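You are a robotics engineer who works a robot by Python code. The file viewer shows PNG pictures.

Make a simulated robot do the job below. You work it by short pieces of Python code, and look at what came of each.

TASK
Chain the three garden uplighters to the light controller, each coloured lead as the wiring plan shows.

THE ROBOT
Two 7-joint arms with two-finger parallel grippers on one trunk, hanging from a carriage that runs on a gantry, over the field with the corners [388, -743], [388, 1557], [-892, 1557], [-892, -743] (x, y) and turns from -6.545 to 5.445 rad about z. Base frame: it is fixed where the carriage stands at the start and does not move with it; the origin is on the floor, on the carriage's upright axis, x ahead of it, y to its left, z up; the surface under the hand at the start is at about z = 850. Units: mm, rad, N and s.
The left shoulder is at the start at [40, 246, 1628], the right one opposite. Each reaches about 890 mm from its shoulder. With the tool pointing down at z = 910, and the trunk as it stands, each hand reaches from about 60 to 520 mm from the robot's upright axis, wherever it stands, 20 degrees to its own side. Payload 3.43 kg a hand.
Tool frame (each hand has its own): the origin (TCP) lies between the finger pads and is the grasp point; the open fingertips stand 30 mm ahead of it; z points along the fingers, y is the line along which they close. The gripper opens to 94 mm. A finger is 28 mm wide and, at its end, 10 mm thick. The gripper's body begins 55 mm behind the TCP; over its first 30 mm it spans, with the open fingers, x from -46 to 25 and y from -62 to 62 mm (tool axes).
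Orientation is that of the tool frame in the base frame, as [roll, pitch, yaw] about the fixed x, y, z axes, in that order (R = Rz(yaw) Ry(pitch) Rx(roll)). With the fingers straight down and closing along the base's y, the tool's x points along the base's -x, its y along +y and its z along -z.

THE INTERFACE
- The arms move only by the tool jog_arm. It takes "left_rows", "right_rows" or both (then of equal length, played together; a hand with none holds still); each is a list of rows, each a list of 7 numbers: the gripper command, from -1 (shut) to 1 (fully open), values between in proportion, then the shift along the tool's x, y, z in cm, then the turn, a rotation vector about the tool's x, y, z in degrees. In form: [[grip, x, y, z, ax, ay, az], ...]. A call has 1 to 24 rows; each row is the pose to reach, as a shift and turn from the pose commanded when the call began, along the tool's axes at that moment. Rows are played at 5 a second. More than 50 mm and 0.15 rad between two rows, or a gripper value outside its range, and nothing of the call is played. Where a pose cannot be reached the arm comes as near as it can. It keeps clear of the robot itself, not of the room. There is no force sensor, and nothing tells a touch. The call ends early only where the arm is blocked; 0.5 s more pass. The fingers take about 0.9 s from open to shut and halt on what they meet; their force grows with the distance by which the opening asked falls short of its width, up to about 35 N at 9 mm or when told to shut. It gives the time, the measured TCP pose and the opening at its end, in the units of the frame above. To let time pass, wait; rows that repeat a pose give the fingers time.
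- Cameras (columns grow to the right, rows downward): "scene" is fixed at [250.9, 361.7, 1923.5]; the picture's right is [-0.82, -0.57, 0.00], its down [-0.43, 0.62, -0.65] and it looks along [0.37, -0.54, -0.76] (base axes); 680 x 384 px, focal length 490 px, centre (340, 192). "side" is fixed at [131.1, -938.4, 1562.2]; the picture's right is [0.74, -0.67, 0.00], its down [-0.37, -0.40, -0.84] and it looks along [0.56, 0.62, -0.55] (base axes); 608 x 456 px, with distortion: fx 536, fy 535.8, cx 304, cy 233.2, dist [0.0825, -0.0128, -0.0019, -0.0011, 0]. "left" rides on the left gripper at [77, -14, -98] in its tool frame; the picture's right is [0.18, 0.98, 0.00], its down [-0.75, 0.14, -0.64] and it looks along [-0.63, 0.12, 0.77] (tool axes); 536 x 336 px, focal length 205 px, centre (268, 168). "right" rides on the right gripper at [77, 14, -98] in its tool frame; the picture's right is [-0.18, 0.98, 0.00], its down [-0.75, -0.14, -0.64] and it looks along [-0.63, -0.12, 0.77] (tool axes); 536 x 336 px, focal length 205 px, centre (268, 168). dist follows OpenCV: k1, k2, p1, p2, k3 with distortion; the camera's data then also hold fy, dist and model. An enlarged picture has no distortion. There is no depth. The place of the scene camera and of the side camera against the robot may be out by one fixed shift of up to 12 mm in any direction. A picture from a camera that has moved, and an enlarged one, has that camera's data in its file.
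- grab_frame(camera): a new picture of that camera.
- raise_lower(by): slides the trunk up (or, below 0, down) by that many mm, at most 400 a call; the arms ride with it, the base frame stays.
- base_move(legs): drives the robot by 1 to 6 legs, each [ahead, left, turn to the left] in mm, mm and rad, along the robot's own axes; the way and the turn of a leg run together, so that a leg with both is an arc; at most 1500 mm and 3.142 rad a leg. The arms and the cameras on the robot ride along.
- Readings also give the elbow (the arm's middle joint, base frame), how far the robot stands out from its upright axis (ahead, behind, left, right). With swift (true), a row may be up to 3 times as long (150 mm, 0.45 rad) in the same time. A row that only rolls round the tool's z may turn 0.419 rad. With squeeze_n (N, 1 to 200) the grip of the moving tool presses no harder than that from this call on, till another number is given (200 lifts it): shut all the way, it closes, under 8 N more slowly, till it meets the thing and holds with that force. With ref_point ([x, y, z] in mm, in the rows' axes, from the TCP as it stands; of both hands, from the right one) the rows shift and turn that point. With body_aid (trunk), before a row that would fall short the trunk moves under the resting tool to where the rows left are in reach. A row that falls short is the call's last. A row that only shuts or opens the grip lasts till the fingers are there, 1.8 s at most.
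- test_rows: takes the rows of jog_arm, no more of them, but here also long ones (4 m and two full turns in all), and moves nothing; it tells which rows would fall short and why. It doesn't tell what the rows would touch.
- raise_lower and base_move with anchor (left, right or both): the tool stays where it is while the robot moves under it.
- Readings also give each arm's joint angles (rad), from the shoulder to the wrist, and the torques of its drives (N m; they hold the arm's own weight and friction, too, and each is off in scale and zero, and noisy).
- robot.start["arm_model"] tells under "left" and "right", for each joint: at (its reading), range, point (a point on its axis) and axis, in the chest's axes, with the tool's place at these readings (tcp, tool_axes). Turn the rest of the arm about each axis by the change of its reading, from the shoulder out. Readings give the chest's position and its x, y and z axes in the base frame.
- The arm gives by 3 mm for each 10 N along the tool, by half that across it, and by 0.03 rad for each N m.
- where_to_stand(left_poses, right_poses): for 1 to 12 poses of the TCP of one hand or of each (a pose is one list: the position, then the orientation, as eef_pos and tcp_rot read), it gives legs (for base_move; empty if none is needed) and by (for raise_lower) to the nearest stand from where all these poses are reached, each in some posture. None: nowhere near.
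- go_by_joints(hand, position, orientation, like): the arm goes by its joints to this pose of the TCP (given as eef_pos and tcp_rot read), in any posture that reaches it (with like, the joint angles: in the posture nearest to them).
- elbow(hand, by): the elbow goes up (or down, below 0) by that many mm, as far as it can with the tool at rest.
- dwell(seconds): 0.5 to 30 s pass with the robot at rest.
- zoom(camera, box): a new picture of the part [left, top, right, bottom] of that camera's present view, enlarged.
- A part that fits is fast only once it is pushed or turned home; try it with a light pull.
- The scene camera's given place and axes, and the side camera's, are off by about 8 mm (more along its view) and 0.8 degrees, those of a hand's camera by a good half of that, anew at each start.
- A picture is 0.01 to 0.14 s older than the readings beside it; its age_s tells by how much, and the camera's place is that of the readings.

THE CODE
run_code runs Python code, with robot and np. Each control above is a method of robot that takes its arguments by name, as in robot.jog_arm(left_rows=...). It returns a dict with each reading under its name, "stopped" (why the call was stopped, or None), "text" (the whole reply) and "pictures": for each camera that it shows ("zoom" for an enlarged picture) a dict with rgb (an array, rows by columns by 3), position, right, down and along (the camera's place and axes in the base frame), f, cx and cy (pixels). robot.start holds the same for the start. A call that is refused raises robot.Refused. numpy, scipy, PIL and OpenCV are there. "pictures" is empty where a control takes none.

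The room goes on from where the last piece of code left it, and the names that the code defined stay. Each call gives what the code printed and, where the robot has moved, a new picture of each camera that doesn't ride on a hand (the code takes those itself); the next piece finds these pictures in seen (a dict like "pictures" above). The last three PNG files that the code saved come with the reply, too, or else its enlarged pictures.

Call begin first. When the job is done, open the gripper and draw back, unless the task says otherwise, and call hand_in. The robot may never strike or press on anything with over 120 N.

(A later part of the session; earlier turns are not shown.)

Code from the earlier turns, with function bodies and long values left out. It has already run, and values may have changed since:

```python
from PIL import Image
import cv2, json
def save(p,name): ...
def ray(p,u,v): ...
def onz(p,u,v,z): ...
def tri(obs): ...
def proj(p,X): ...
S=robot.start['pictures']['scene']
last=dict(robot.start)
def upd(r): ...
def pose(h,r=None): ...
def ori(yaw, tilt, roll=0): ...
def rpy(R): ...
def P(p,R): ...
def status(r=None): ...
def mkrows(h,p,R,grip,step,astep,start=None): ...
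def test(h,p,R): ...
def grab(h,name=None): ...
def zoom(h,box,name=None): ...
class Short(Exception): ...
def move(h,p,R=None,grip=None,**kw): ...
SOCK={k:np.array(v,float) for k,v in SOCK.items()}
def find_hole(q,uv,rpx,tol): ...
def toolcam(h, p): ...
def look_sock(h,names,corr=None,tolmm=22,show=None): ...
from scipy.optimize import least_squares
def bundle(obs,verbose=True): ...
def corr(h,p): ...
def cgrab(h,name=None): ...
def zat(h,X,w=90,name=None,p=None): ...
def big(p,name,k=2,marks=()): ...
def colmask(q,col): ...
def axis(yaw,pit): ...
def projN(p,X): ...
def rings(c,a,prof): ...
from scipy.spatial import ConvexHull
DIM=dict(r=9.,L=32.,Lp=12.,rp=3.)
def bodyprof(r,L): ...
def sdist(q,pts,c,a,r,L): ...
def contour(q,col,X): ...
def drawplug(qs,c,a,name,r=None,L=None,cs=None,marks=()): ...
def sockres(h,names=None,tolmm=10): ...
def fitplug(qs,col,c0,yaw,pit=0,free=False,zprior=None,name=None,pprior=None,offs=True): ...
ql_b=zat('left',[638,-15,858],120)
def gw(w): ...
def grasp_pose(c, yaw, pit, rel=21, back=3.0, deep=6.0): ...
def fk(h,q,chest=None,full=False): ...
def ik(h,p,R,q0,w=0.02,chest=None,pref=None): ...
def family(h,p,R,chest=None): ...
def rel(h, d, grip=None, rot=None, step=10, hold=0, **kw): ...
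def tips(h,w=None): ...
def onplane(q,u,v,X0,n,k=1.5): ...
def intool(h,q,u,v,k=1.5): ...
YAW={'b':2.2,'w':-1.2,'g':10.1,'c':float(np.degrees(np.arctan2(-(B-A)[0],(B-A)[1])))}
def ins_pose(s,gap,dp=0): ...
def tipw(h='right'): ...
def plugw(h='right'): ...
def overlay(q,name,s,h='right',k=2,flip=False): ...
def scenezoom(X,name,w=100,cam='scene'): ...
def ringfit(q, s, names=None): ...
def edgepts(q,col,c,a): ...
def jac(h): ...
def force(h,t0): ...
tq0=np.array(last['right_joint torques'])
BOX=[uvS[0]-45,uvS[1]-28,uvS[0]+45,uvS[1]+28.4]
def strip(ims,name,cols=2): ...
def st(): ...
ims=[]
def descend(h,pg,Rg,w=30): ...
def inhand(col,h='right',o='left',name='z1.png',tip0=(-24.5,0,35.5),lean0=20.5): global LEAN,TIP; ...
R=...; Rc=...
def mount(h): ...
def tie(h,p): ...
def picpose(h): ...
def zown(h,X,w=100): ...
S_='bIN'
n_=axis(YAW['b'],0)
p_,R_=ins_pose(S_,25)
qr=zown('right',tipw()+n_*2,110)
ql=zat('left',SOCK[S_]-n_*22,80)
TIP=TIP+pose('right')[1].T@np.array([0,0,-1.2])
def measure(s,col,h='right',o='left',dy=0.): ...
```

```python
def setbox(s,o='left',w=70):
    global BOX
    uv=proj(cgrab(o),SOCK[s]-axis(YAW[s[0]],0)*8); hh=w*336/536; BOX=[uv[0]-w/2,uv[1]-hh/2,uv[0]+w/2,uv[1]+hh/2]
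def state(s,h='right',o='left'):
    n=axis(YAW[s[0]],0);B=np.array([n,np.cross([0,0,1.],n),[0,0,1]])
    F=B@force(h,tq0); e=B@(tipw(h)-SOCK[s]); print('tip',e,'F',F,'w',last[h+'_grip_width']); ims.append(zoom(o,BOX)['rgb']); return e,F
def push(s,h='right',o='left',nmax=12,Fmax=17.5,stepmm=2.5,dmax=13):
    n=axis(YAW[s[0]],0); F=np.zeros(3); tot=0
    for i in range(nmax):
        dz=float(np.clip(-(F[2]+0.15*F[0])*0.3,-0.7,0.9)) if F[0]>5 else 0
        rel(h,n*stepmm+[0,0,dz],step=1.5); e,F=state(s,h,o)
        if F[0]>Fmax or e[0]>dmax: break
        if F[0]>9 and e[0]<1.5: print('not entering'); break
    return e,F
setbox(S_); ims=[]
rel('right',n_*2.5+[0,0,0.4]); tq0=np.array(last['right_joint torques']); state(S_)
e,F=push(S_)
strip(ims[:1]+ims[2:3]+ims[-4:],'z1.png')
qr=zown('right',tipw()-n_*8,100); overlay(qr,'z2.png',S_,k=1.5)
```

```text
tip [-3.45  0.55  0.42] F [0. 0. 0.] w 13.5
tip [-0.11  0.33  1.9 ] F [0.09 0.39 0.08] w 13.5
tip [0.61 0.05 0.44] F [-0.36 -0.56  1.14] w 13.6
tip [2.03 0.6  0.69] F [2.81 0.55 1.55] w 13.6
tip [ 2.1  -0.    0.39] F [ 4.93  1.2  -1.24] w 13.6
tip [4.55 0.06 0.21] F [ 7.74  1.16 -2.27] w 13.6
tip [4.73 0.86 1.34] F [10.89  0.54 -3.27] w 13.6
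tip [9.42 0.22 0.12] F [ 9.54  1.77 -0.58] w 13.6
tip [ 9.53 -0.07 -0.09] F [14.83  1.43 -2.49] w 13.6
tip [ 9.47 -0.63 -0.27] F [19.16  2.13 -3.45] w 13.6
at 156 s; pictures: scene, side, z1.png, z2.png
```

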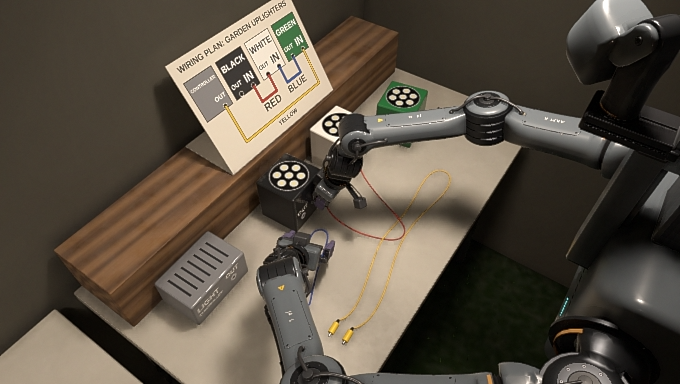

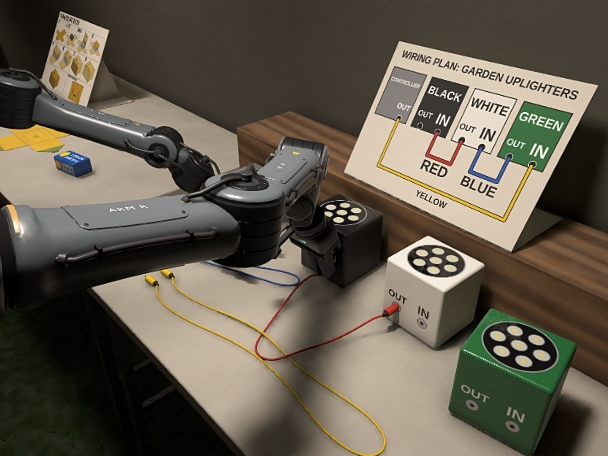

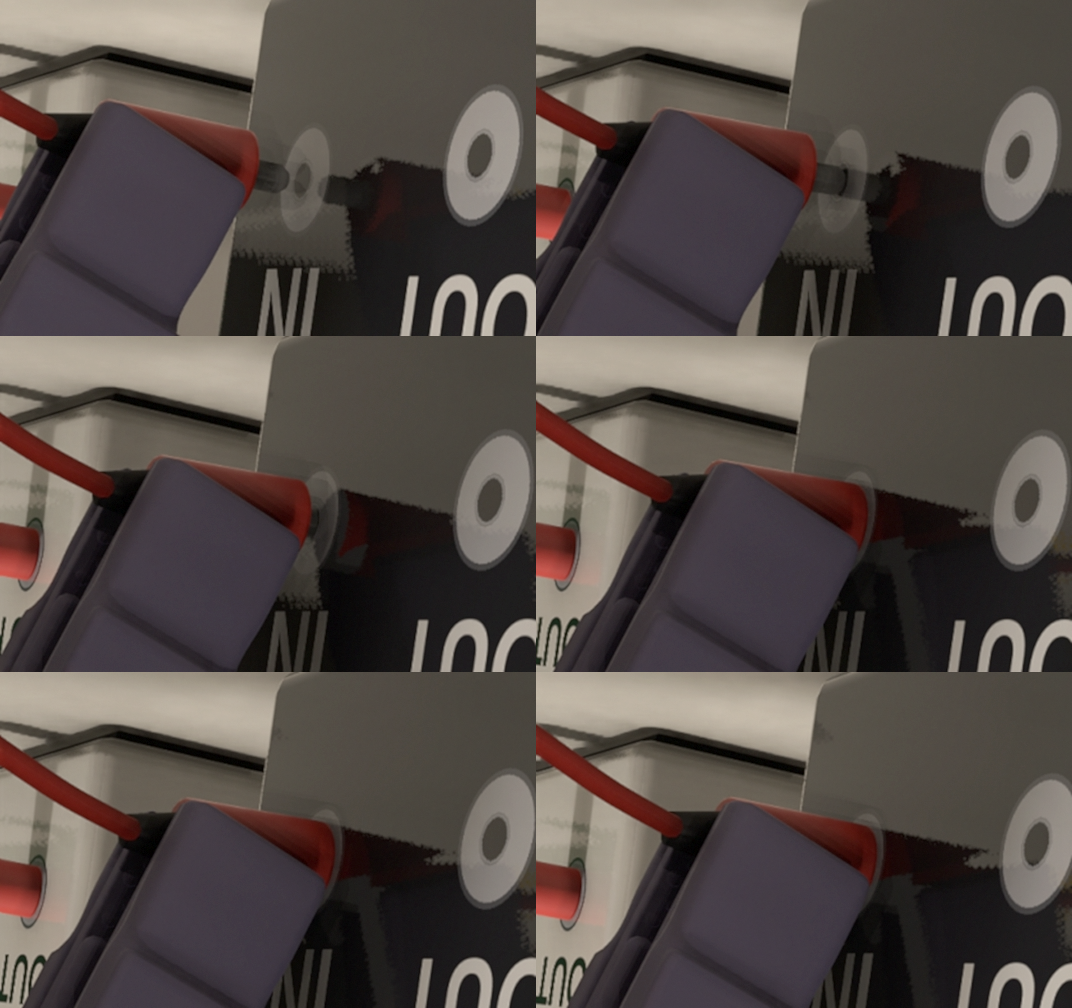

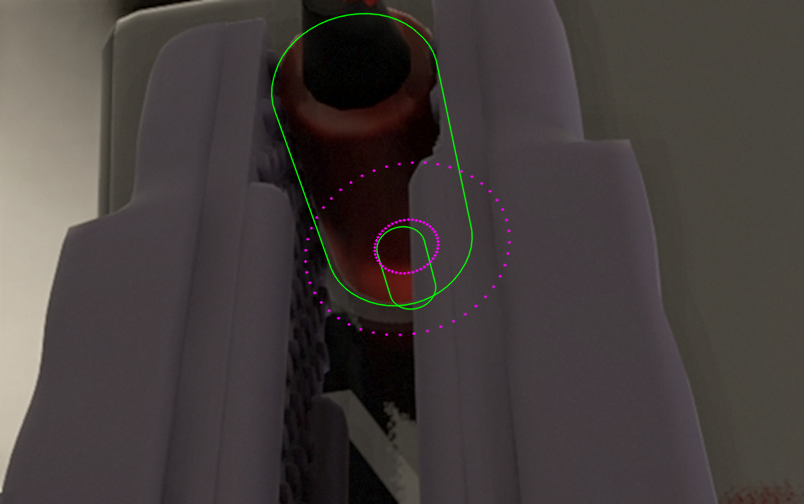

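```python
def relax_pull(s,h='right',o='left',pull=-3.5):
    n=axis(YAW[s[0]],0); lat=np.cross([0,0,1.],n); B=np.array([n,lat,[0,0,1]])
    for tgt in (4,pull,pull,0):
        F=B@force(h,tq0); d=n*np.clip((tgt-F[0])/2.3,-7,5)+np.array([0,0,1])*np.clip(-(F[2]+0.1*F[0])*0.25+(tgt-F[0])*0.06,-2,1)-lat*np.clip(F[1]*0.2,-.6,.6)
        rel(h,d,step=2); e,F=state(s,h,o)
    return e
def release(s,h='right',o='left',w=28):
    n=axis(YAW[s[0]],0)
    rel(h,[0,0,0],grip=gw(w),hold=2); Rr=pose(h)[1]
    rel(h,-Rr[:,2]*25-n*6,step=6); rel(h,-n*30+[0,0,35],step=15); ims.append(zoom(o,BOX)['rgb'])
ims=[]
e=relax_pull(S_)
if e[0]>8: release(S_)
strip(ims[1:],'z1.png')
ql=zat('left',SOCK[S_]+[-15,0,0],70); big(ql,'z2.png',1.5)
```

```text
tip [ 9.46 -0.62 -0.31] F [5.46 1.12 1.93] w 13.5
tip [ 8.5   0.41 -0.7 ] F [-2.69 -0.9   3.92] w 13.5
tip [ 8.5   0.41 -0.8 ] F [-2.05 -0.78  0.86] w 13.5
tip [ 8.45  0.41 -0.72] F [-1.37 -0.87 -1.99] w 13.5
at 162 s; pictures: scene, side, z1.png, z2.png
```

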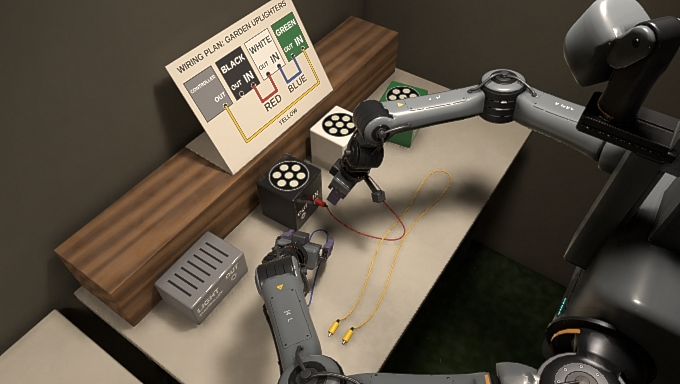

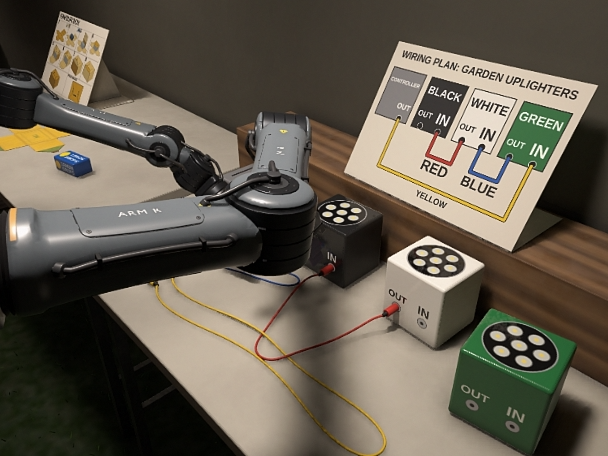

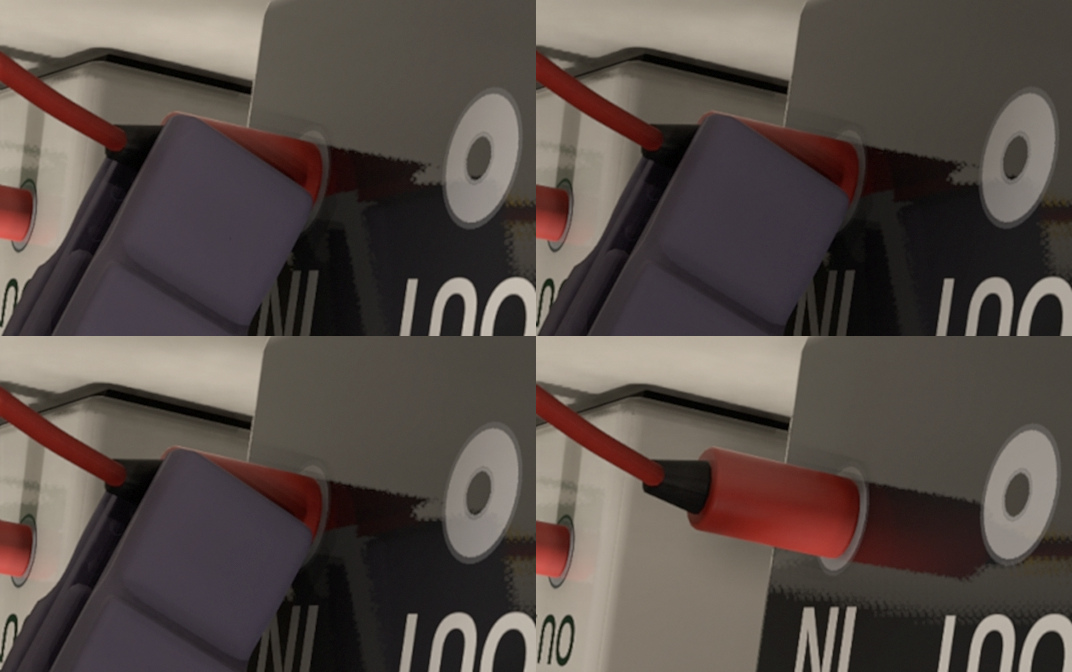

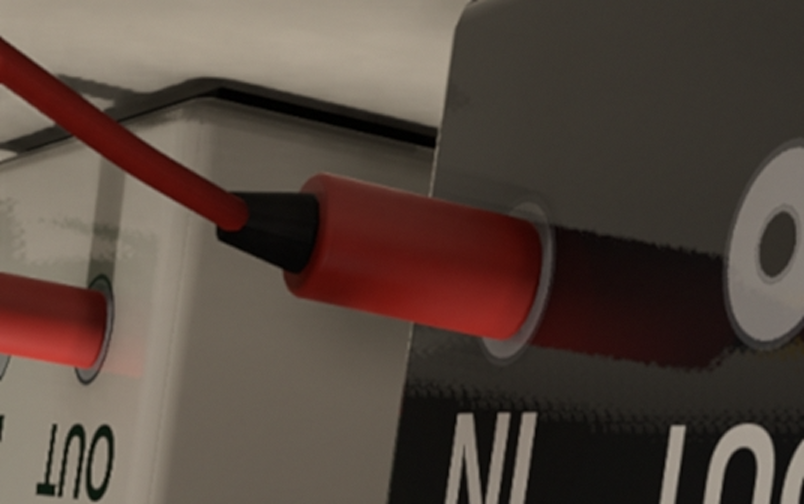

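```python
move('left',[620,-20,1000],ori(-50,45)); move('left',[570,170,1010],ori(-20,42))
move('right',[640,-290,1010],ori(25,20))
r=upd(robot.base_move(legs=[[0,110,0]])); status()
move('right',[650,-60,1010],ori(60,12)); status()
pr=cgrab('right'); big(pr,'z1.png',2)
qb1=zat('right',[640,-12,858],110); big(qb1,'z2.png',1.5)
```

```text
move err left [ 1.4  0.9 -1.9] 0.26123868273212386 
left [ 570.1  279.6 1010.2] w 94.0 q [ 1.31  1.5  -1.62  2.09 -0.56 -0.27  1.62] elb [ 169.6  489.7 1285.9]
right [ 638.9 -180.8 1010.9] w 27.4 q [ 1.49  0.5  -1.56  1.63 -1.27 -0.29  2.21] elb [ 426.1 -474.2 1276.9]
base [78.2, -91.8, -0.005] chest [76.6, -93.4, 1301.6] t 169.1 stopped None
left [ 569.6  279.7 1010.6] w 94.0 q [ 1.18  1.49 -1.5   2.08 -0.56 -0.28  1.61] elb [ 169.6  489.7 1285.9]
right [ 649.9  -59.6 1008.3] w 27.4 q [ 1.55  0.1  -1.66  1.16 -1.27  0.01  1.59] elb [ 454.9 -337.9 1295.5]
base [78.2, -91.4, -0.005] chest [77.4, -90.6, 1305.1] t 171.6 stopped None
at 172 s; pictures: scene, side, z1.png, z2.png
```

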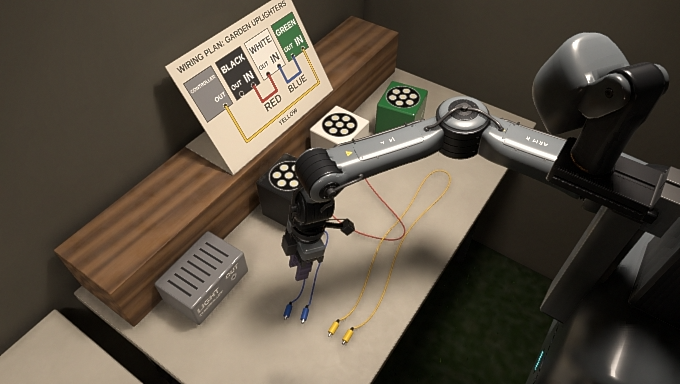

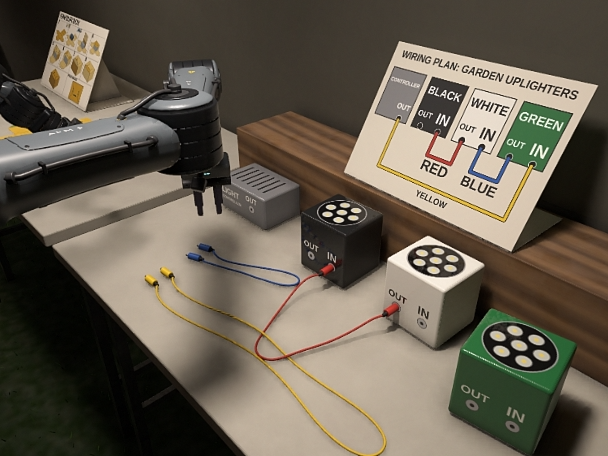

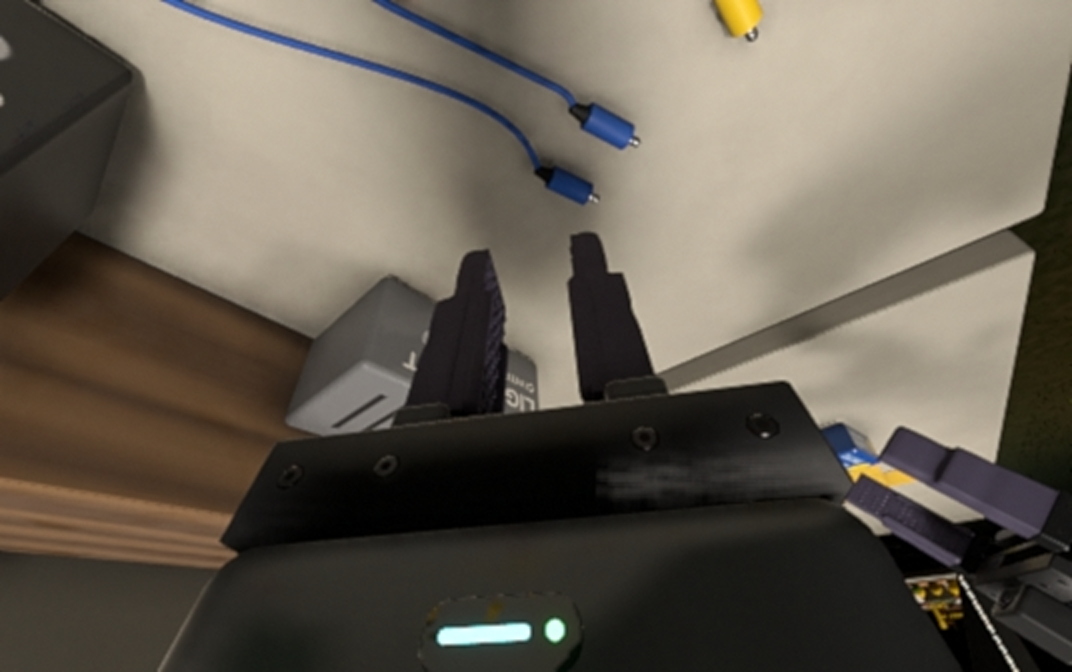

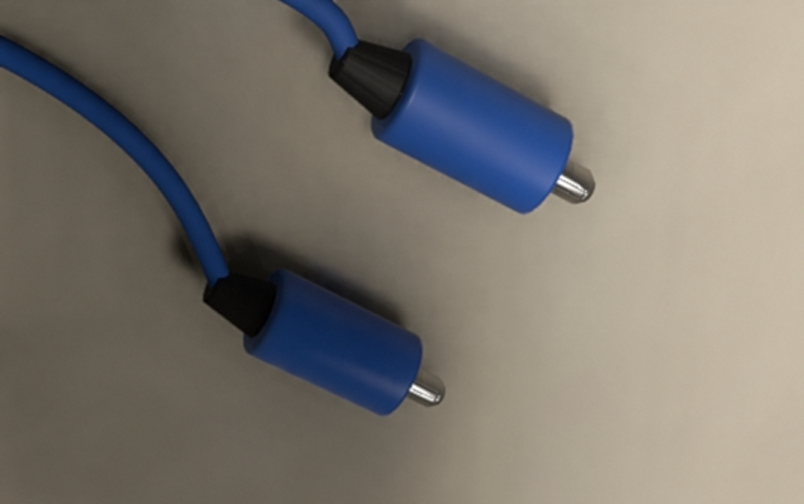

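```python
xb1=fitplug([qb1,ql_b],'blue',[654,-6,858],112,0,name='z1.png'); print(xb1)
xb2=fitplug([qb1,ql_b],'blue',[618,-22,858],112,0,name='z2.png'); print(xb2)
def plen(px,cam=S,z=852):
    P_=np.array([onz(cam,u,v,z) for u,v in px]); return P_,np.linalg.norm(np.diff(P_,axis=0),axis=1).sum()
P_,L_=plen([(291,302),(298,297),(304,285),(306,265),(308,245),(312,233),(320,229),(326,233),(326,242),(320,262),(314,282),(311,298),(307,305)]);print(P_.round(),L_)
P_,L_=plen([(337,320),(349,313),(358,296),(370,270),(385,240),(402,214),(418,190),(428,175),(440,170),(449,175),(449,185),(435,202),(415,223),(400,250),(388,280),(376,308),(364,324),(351,328)]);print(P_.round(),L_)
pg,Rg=grasp_pose([xb1[0],xb1[1],858.3],xb1[3],0,rel=20.5,deep=6.0); print(pg)
print(test('right',pg,Rg))
```

```text
[659.2   -4.39 855.08 111.46   0.82   7.5   28.     0.14  -0.23  -0.15
   0.27]
[620.92 -19.37 854.27 113.25   1.75   7.5   28.    -0.12   0.07  -0.08
  -0.06]
[[ 672.  -39.  852.]
 [ 666.  -60.  852.]
 [ 674.  -94.  852.]
 [ 705. -143.  852.]
 [ 738. -195.  852.]
 [ 753. -232.  852.]
 [ 743. -255.  852.]
 [ 722. -254.  852.]
 [ 705. -230.  852.]
 [ 681. -171.  852.]
 [ 659. -115.  852.]
 [ 639.  -75.  852.]
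 [ 635.  -55.  852.]] 480.69249773963037
[[ 554.  -64.  852.]
 [ 541.  -95.  852.]
 [ 548. -145.  852.]
 [ 563. -224.  852.]
 [ 580. -324.  852.]
 [ 587. -426.  852.]
 [ 593. -529.  852.]
 [ 597. -598.  852.]
 [ 577. -636.  852.]
 [ 545. -633.  852.]
 [ 528. -598.  852.]
 [ 531. -517.  852.]
 [ 542. -419.  852.]
 [ 531. -319.  852.]
 [ 511. -225.  852.]
 [ 495. -143.  852.]
 [ 496.  -92.  852.]
 [ 516.  -66.  852.]] 1198.192978797115
[663.81 -16.13 885.3 ]
every row is in reach
at 172 s; pictures: scene, side, z1.png, z2.png
```

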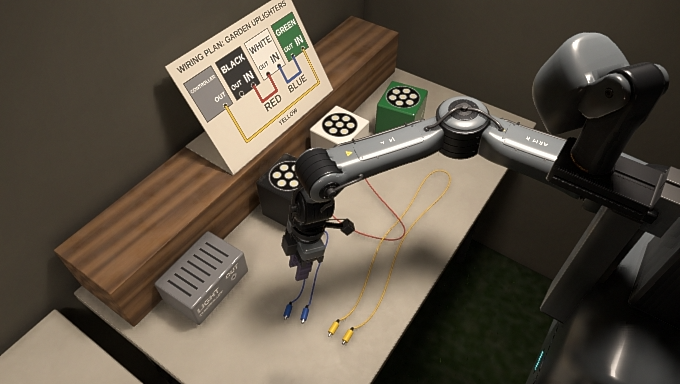

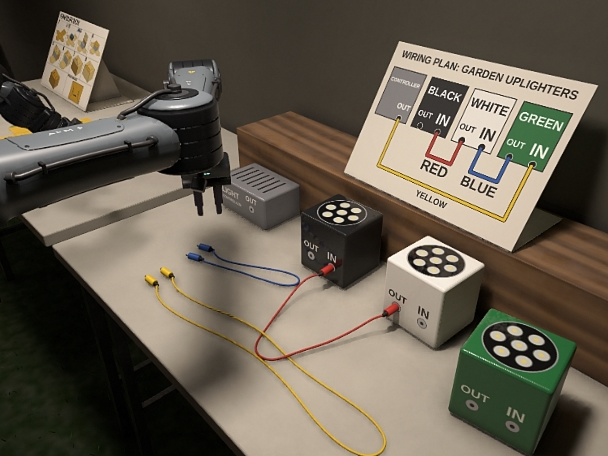

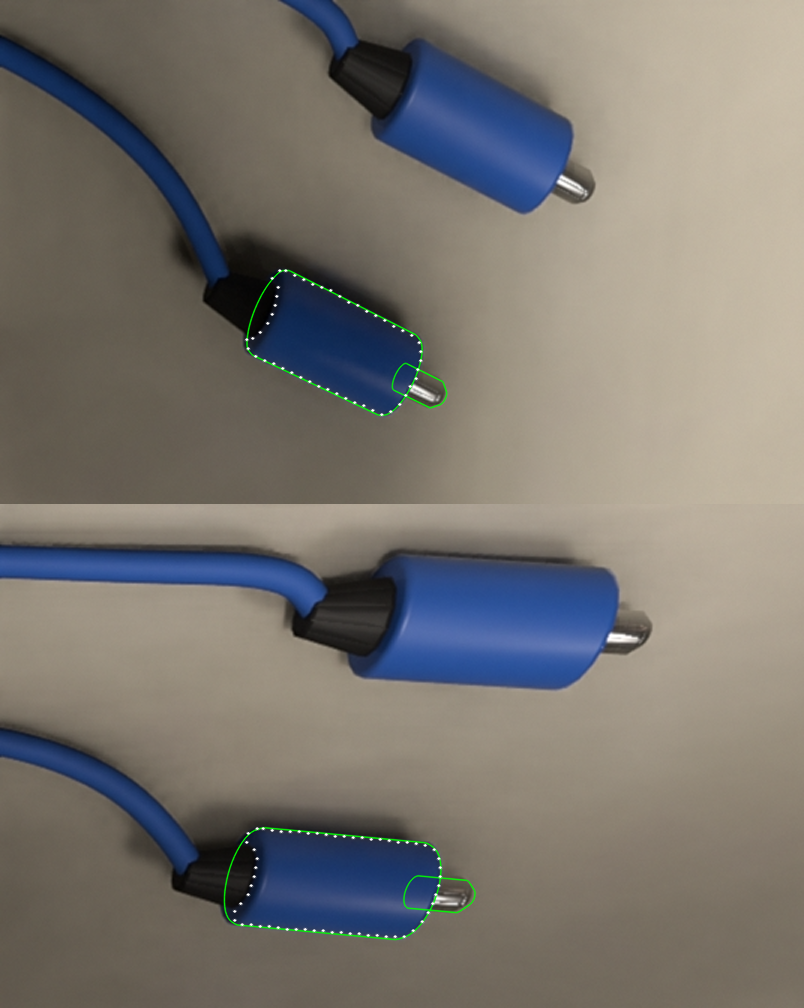

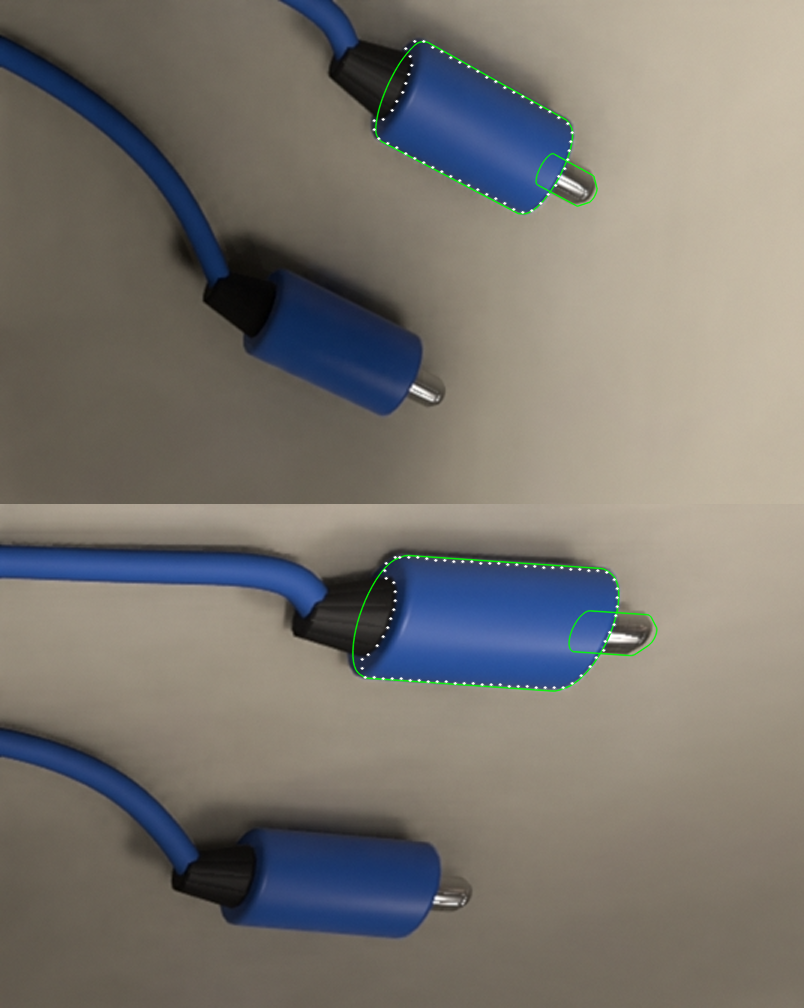

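```python
def hoverfit(col,c,yaw,h='right',pit=0,z=857.8,w=30,name='z3.png'):
    pg,Rg=grasp_pose([c[0],c[1],z],yaw,pit,rel=20.5,deep=6.0)
    move(h,pg+axis(yaw,0)*12+[0,0,50],Rg,grip=gw(w),step=20)
    q=zat(h,[c[0],c[1],z],100)
    x=fitplug([q],col,[c[0],c[1],z],yaw,pit,zprior=z,pprior=pit,name=name); print('fit',x[:5])
    return x
x=hoverfit('blue',[658.2,-5],111.5); status()
```

```text
fit [658.51  -8.31 857.69 111.35  -0.17]
left [ 570.1  279.8 1011.1] w 94.0 q [ 1.16  1.49 -1.48  2.08 -0.56 -0.28  1.61] elb [ 169.6  489.7 1285.9]
right [658.3  -4.9 935.6] w 29.5 q [ 1.5  -0.22 -2.07  0.62 -0.99  0.64  0.65] elb [ 438.4 -237.1 1266. ]
base [78.2, -91.4, -0.005] chest [77.6, -90.5, 1304.9] t 174.2 stopped None
at 174 s; pictures: scene, side, z3.png
```

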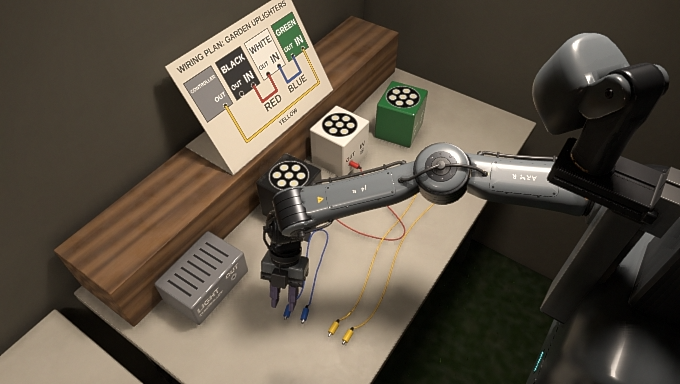

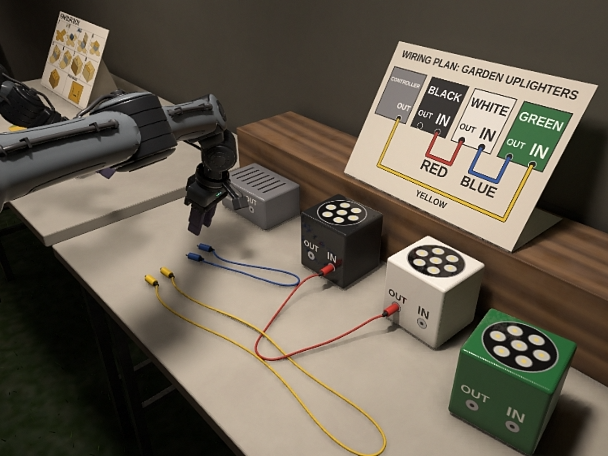

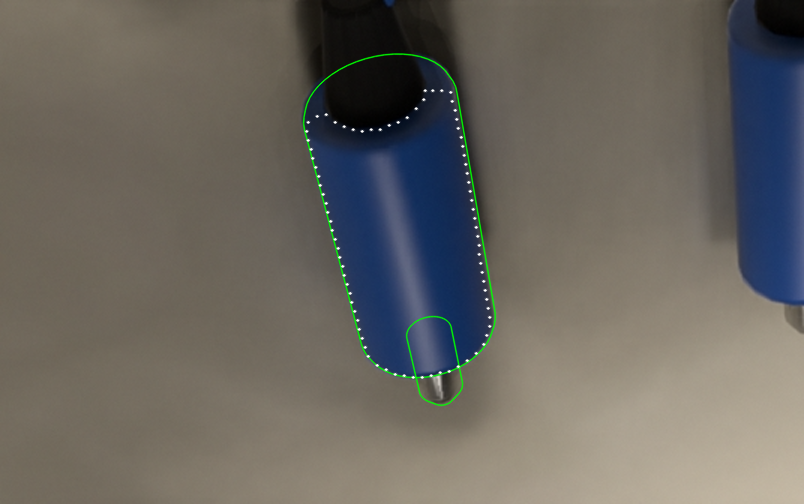

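```python
move('left',[540,130,980],ori(-20,45)); move('left',[535,10,945],ori(-8,48)); status()
c0=[658.4,-6.5,857.5]
qr=zat('right',c0,100); ql=zat('left',c0,90)
x=fitplug([qr,ql],'blue',c0,111.4,0,name='z1.png'); print(x)
```

```text
left [535.2  10.1 944. ] w 94.0 q [ 0.98  0.78 -1.58  2.16 -0.42 -1.24  1.9 ] elb [ 333.5  374.  1155.3]
right [658.3  -4.8 935.7] w 29.5 q [ 1.5  -0.22 -2.07  0.62 -1.    0.64  0.65] elb [ 439.6 -236.7 1266. ]
base [78.2, -91.5, -0.005] chest [77.5, -92.4, 1303.2] t 177.2 stopped None
[656.84  -5.32 856.64 111.29  -0.38   7.5   28.     1.14   1.37   0.11
  -1.4 ]
at 177 s; pictures: scene, side, z1.png
```

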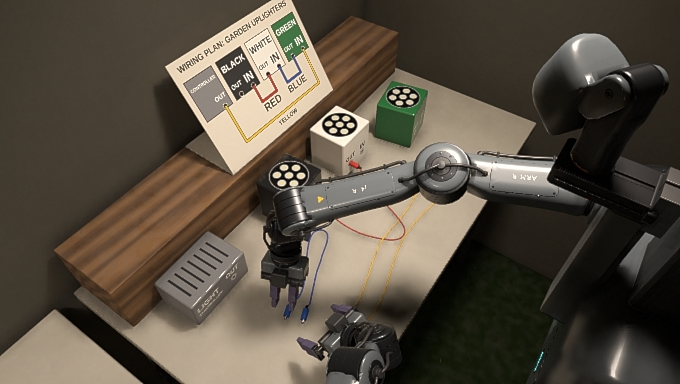

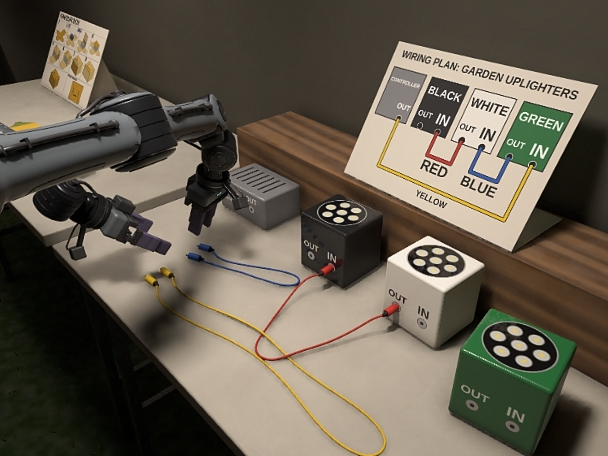

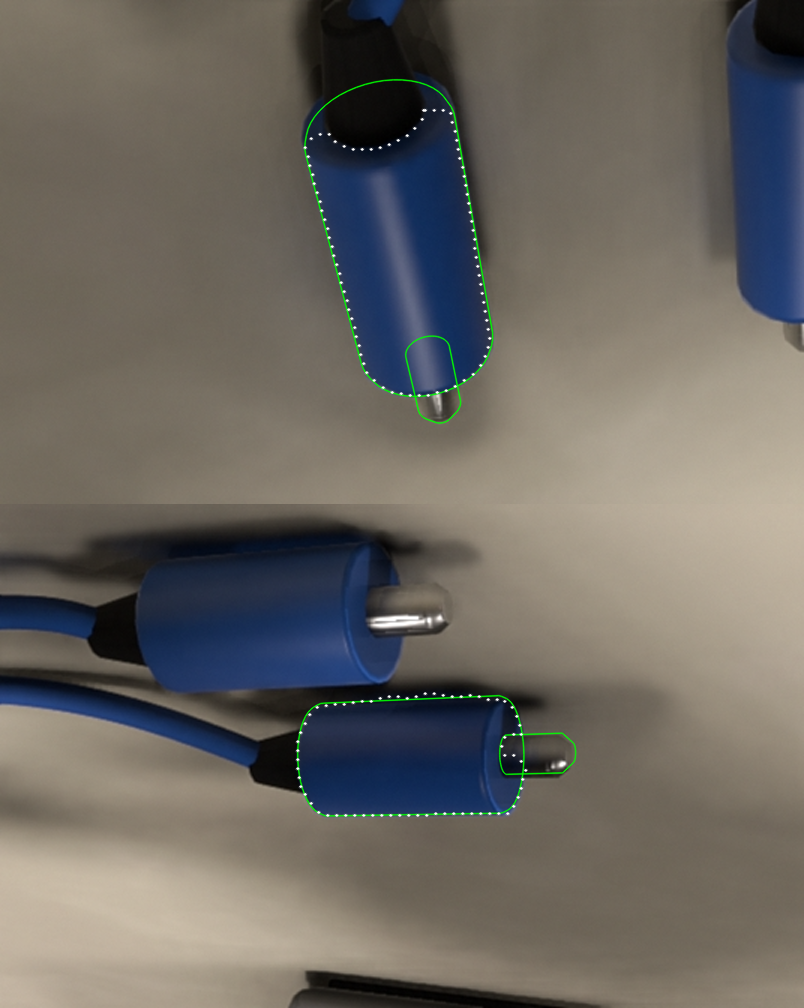

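```python
cb=[657.7,-5.8,858.0]
pg,Rg=grasp_pose(cb,111.3,0,rel=20.5,deep=6.0,back=2.5)
descend('right',pg,Rg)
qr=zat('right',cb,110); big(qr,'z1.png',1.5)
ql=zat('left',np.array(cb)+[0,0,6],90); big(ql,'z2.png',1.5,marks=tips('right'))
```

```text
err [-0.7  -0.21 -1.4 ] F [ 1.28  0.96 -3.22] lowest 850.5558028437872
at 180 s; pictures: scene, side, z1.png, z2.png
```

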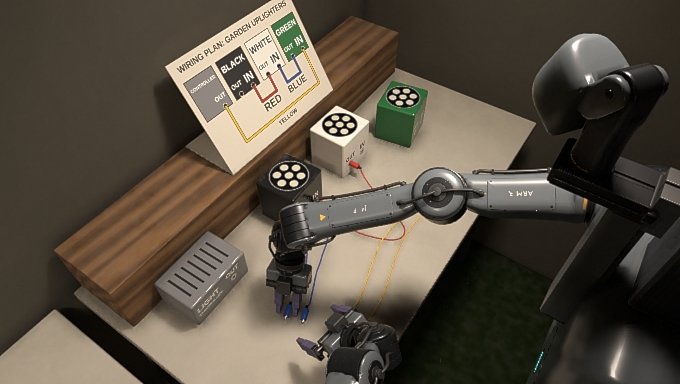

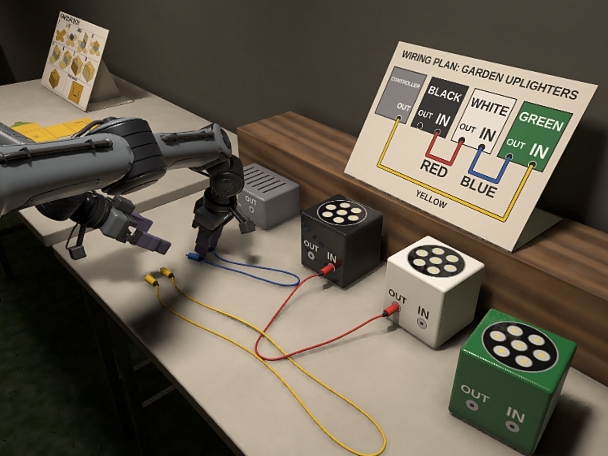

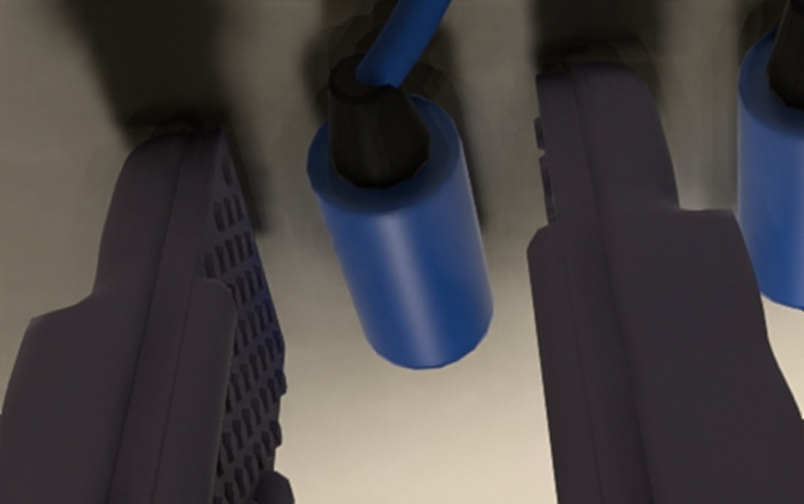

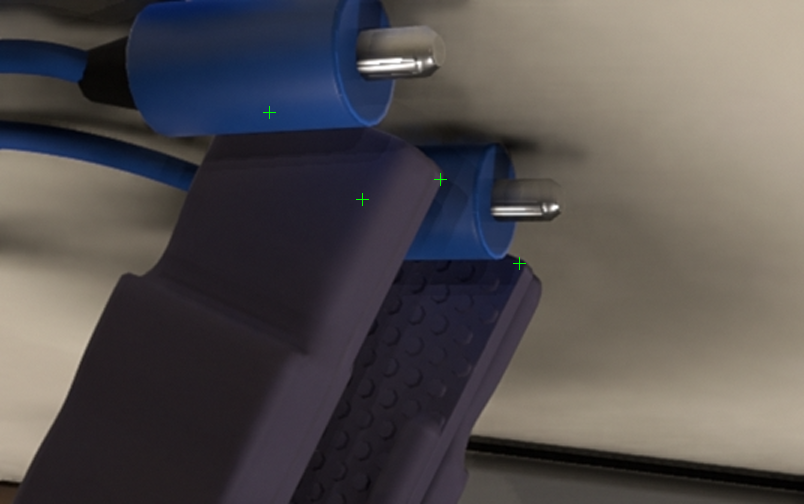

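```python
rel('right',-axis(111.3,0)*0.8+[0,0,0.7]); rel('right',[0,0,0],grip=-1,hold=2); print(last['right_grip_width'])
rel('right',[0,0,40],step=8); print(last['right_grip_width'])
p,R=pose('right'); move('right',p+[0,0,5],ori(85,20.5),step=10)
ql=inhand('blue')
qr=zown('right',tipw()-plugw()[1]*15,100); overlay(qr,'z2.png',[],k=1.5)
```

```text
13.3
13.3
TIP [-23.64   0.    36.52] LEAN 21.176626002216985
at 184 s; pictures: scene, side, z1.png, z2.png
```

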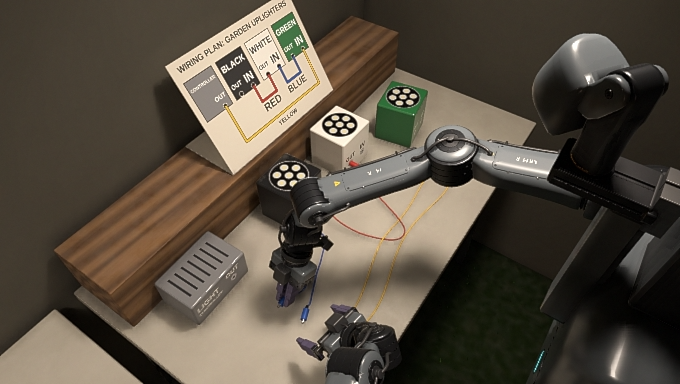

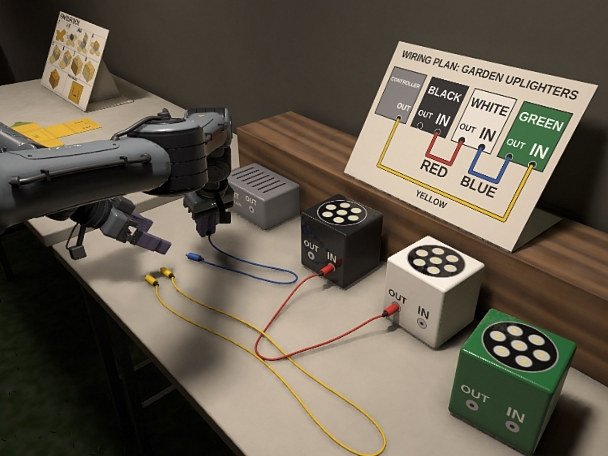

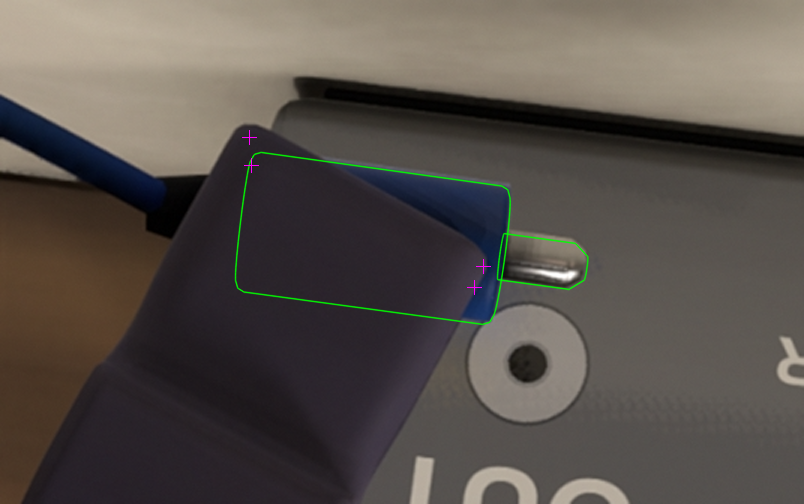

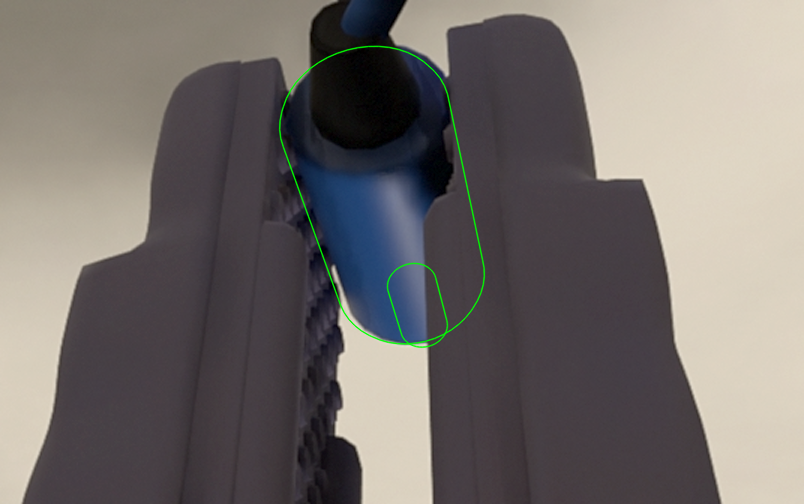

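```python
move('left',[540,130,1000],ori(-25,45))
move('right',[645,-60,1020],ori(60,21),step=20)
move('right',[635,-170,1050],ori(25,21),step=20)
r=upd(robot.base_move(legs=[[0,-170,0]])); status()
move('right',[660,-430,1010],ori(5,21),step=15)
z=scenezoom([640,-280,900],'z1.png',220)
```

```text
move err left [3.3 0.3 2.4] 0.1768251650546513 
left [537.1 -40.  998.3] w 94.0 q [ 1.11  1.27 -1.53  2.29 -0.5  -0.63  1.68] elb [ 234.6  297.9 1248.8]
right [ 635.5 -341.3 1049.5] w 13.4 q [ 1.59  0.49 -1.62  1.68 -1.26 -0.22  2.3 ] elb [ 432.1 -639.5 1310.9]
base [77.5, -261.0, 0.002] chest [77.0, -262.2, 1306.0] t 191.0 stopped None
move err right [ 2.1  2.2 -1.2] 0.3804245898741834
at 193 s; pictures: scene, side, z1.png
```

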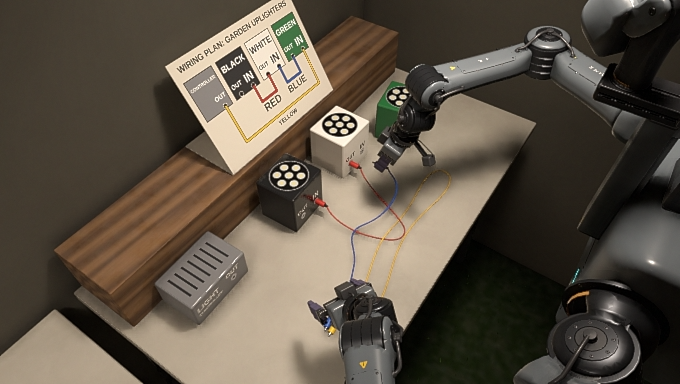

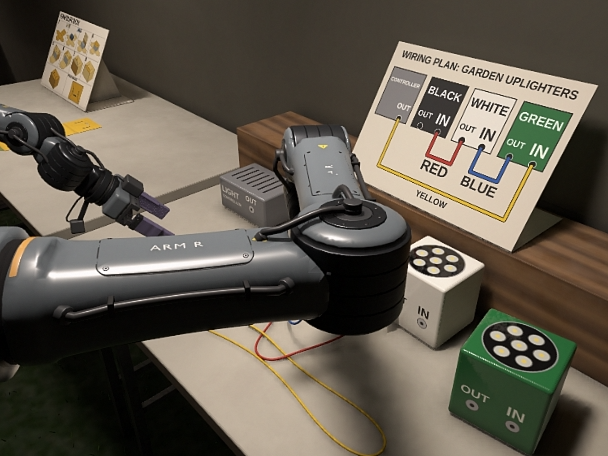

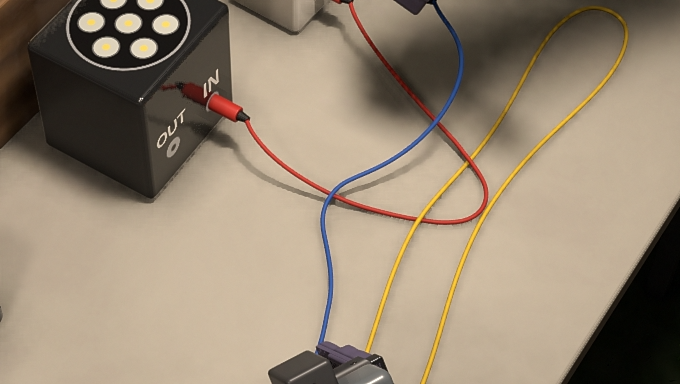

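```python
S_='wIN'; n_=axis(YAW['w'],0)
p_,R_=ins_pose(S_,18);print(p_)
move('right',p_+[-25,0,25],R_,step=15); move('right',p_,R_,step=10)
move('left',[640,-230,1020],ori(-55,45)); move('left',[705,-385,965],ori(-68,45)); status()
print(sockres('left',['wIN']))
e,B=measure(S_,'blue')
```

```text
[ 731.14 -522.9   920.76]
move err right [-2.26 -1.7   1.96] 0.5357222080847958 
move err left [-0.1 -3.2 -0.1] 0.23715038397948526 
move err left [1.  2.4 0.2] 0.29700565213538865 
left [ 704.  -387.4  964.8] w 94.0 q [ 1.29  0.12 -1.57  1.05 -0.65  0.04  1.21] elb [ 442.    -1.6 1210.7]
right [ 730.7 -522.2  922.6] w 13.3 q [ 1.4   0.61 -1.72  1.24 -0.99 -0.27  2.17] elb [ 408.1 -677.4 1251.2]
base [77.5, -261.5, 0.002] chest [77.3, -260.7, 1303.3] t 201.0 stopped None
{'wIN': array([-0.1 , -0.57,  1.57])}
reading [-18.34   0.65   2.  ] pic y 1.2196442417866478 vision (in,left,up) [-17.94   0.65   0.68] own px/mm 10.2
at 201 s; pictures: scene, side, z1.png
```

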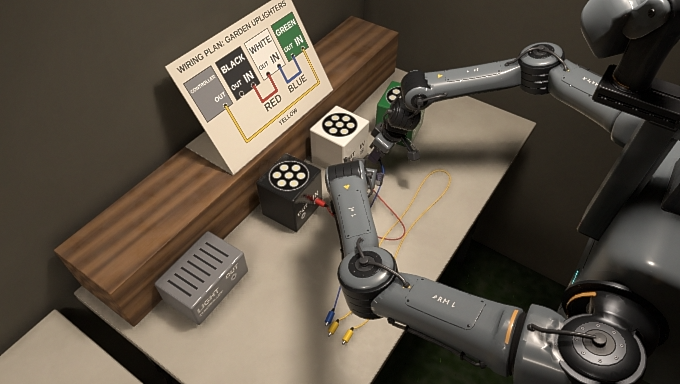

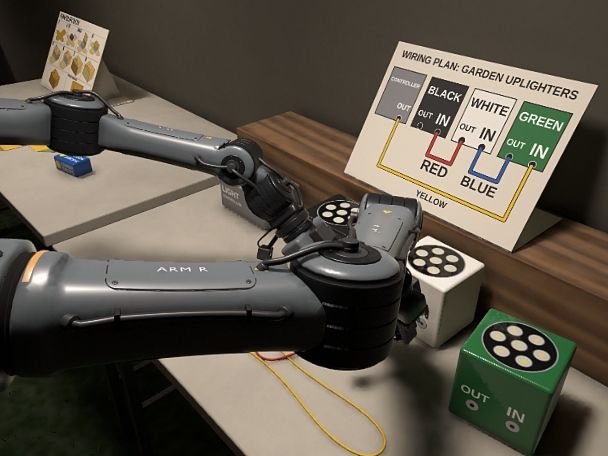

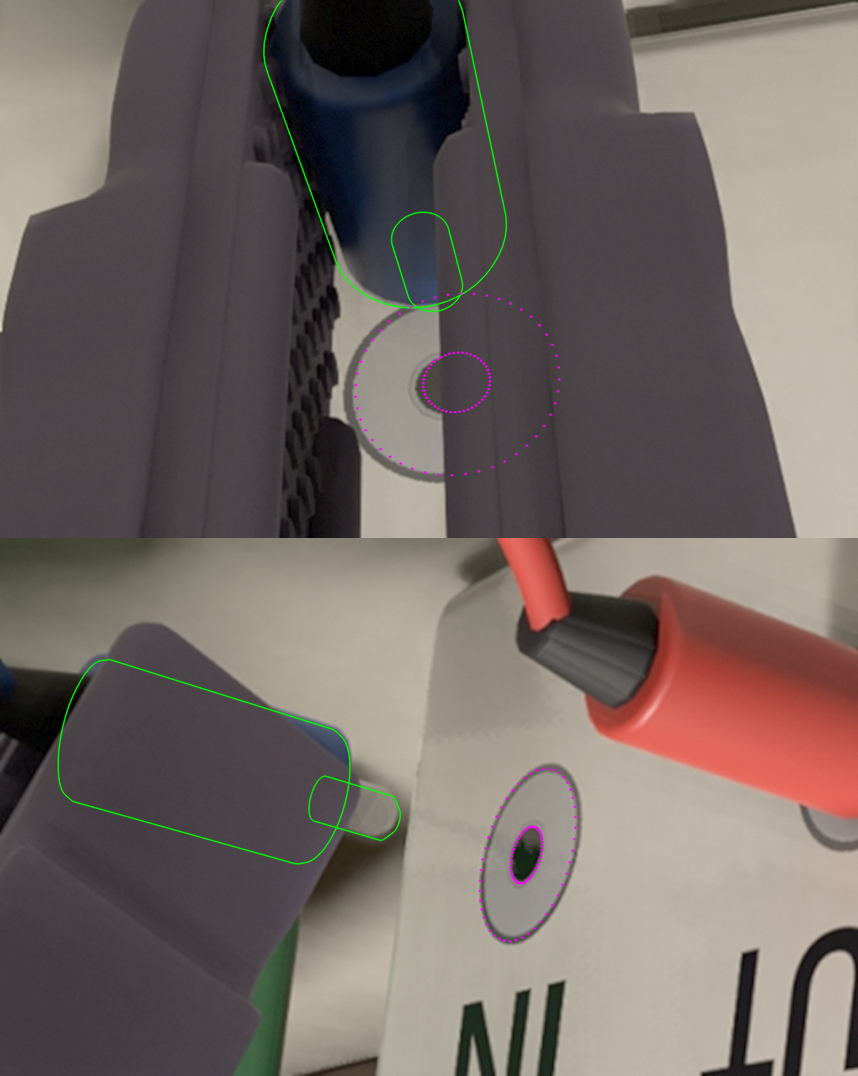

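```python
rel('right',B.T@np.array([13,-1.4,-0.4]),step=4)
e,B=measure(S_,'blue')
```

```text
ringfit used
reading [-7.81 -0.66 -0.3 ] pic y -0.8387133720371003 vision (in,left,up) [-5.57 -0.66  0.9 ] own px/mm 10.8
at 202 s; pictures: scene, side, z1.png
```

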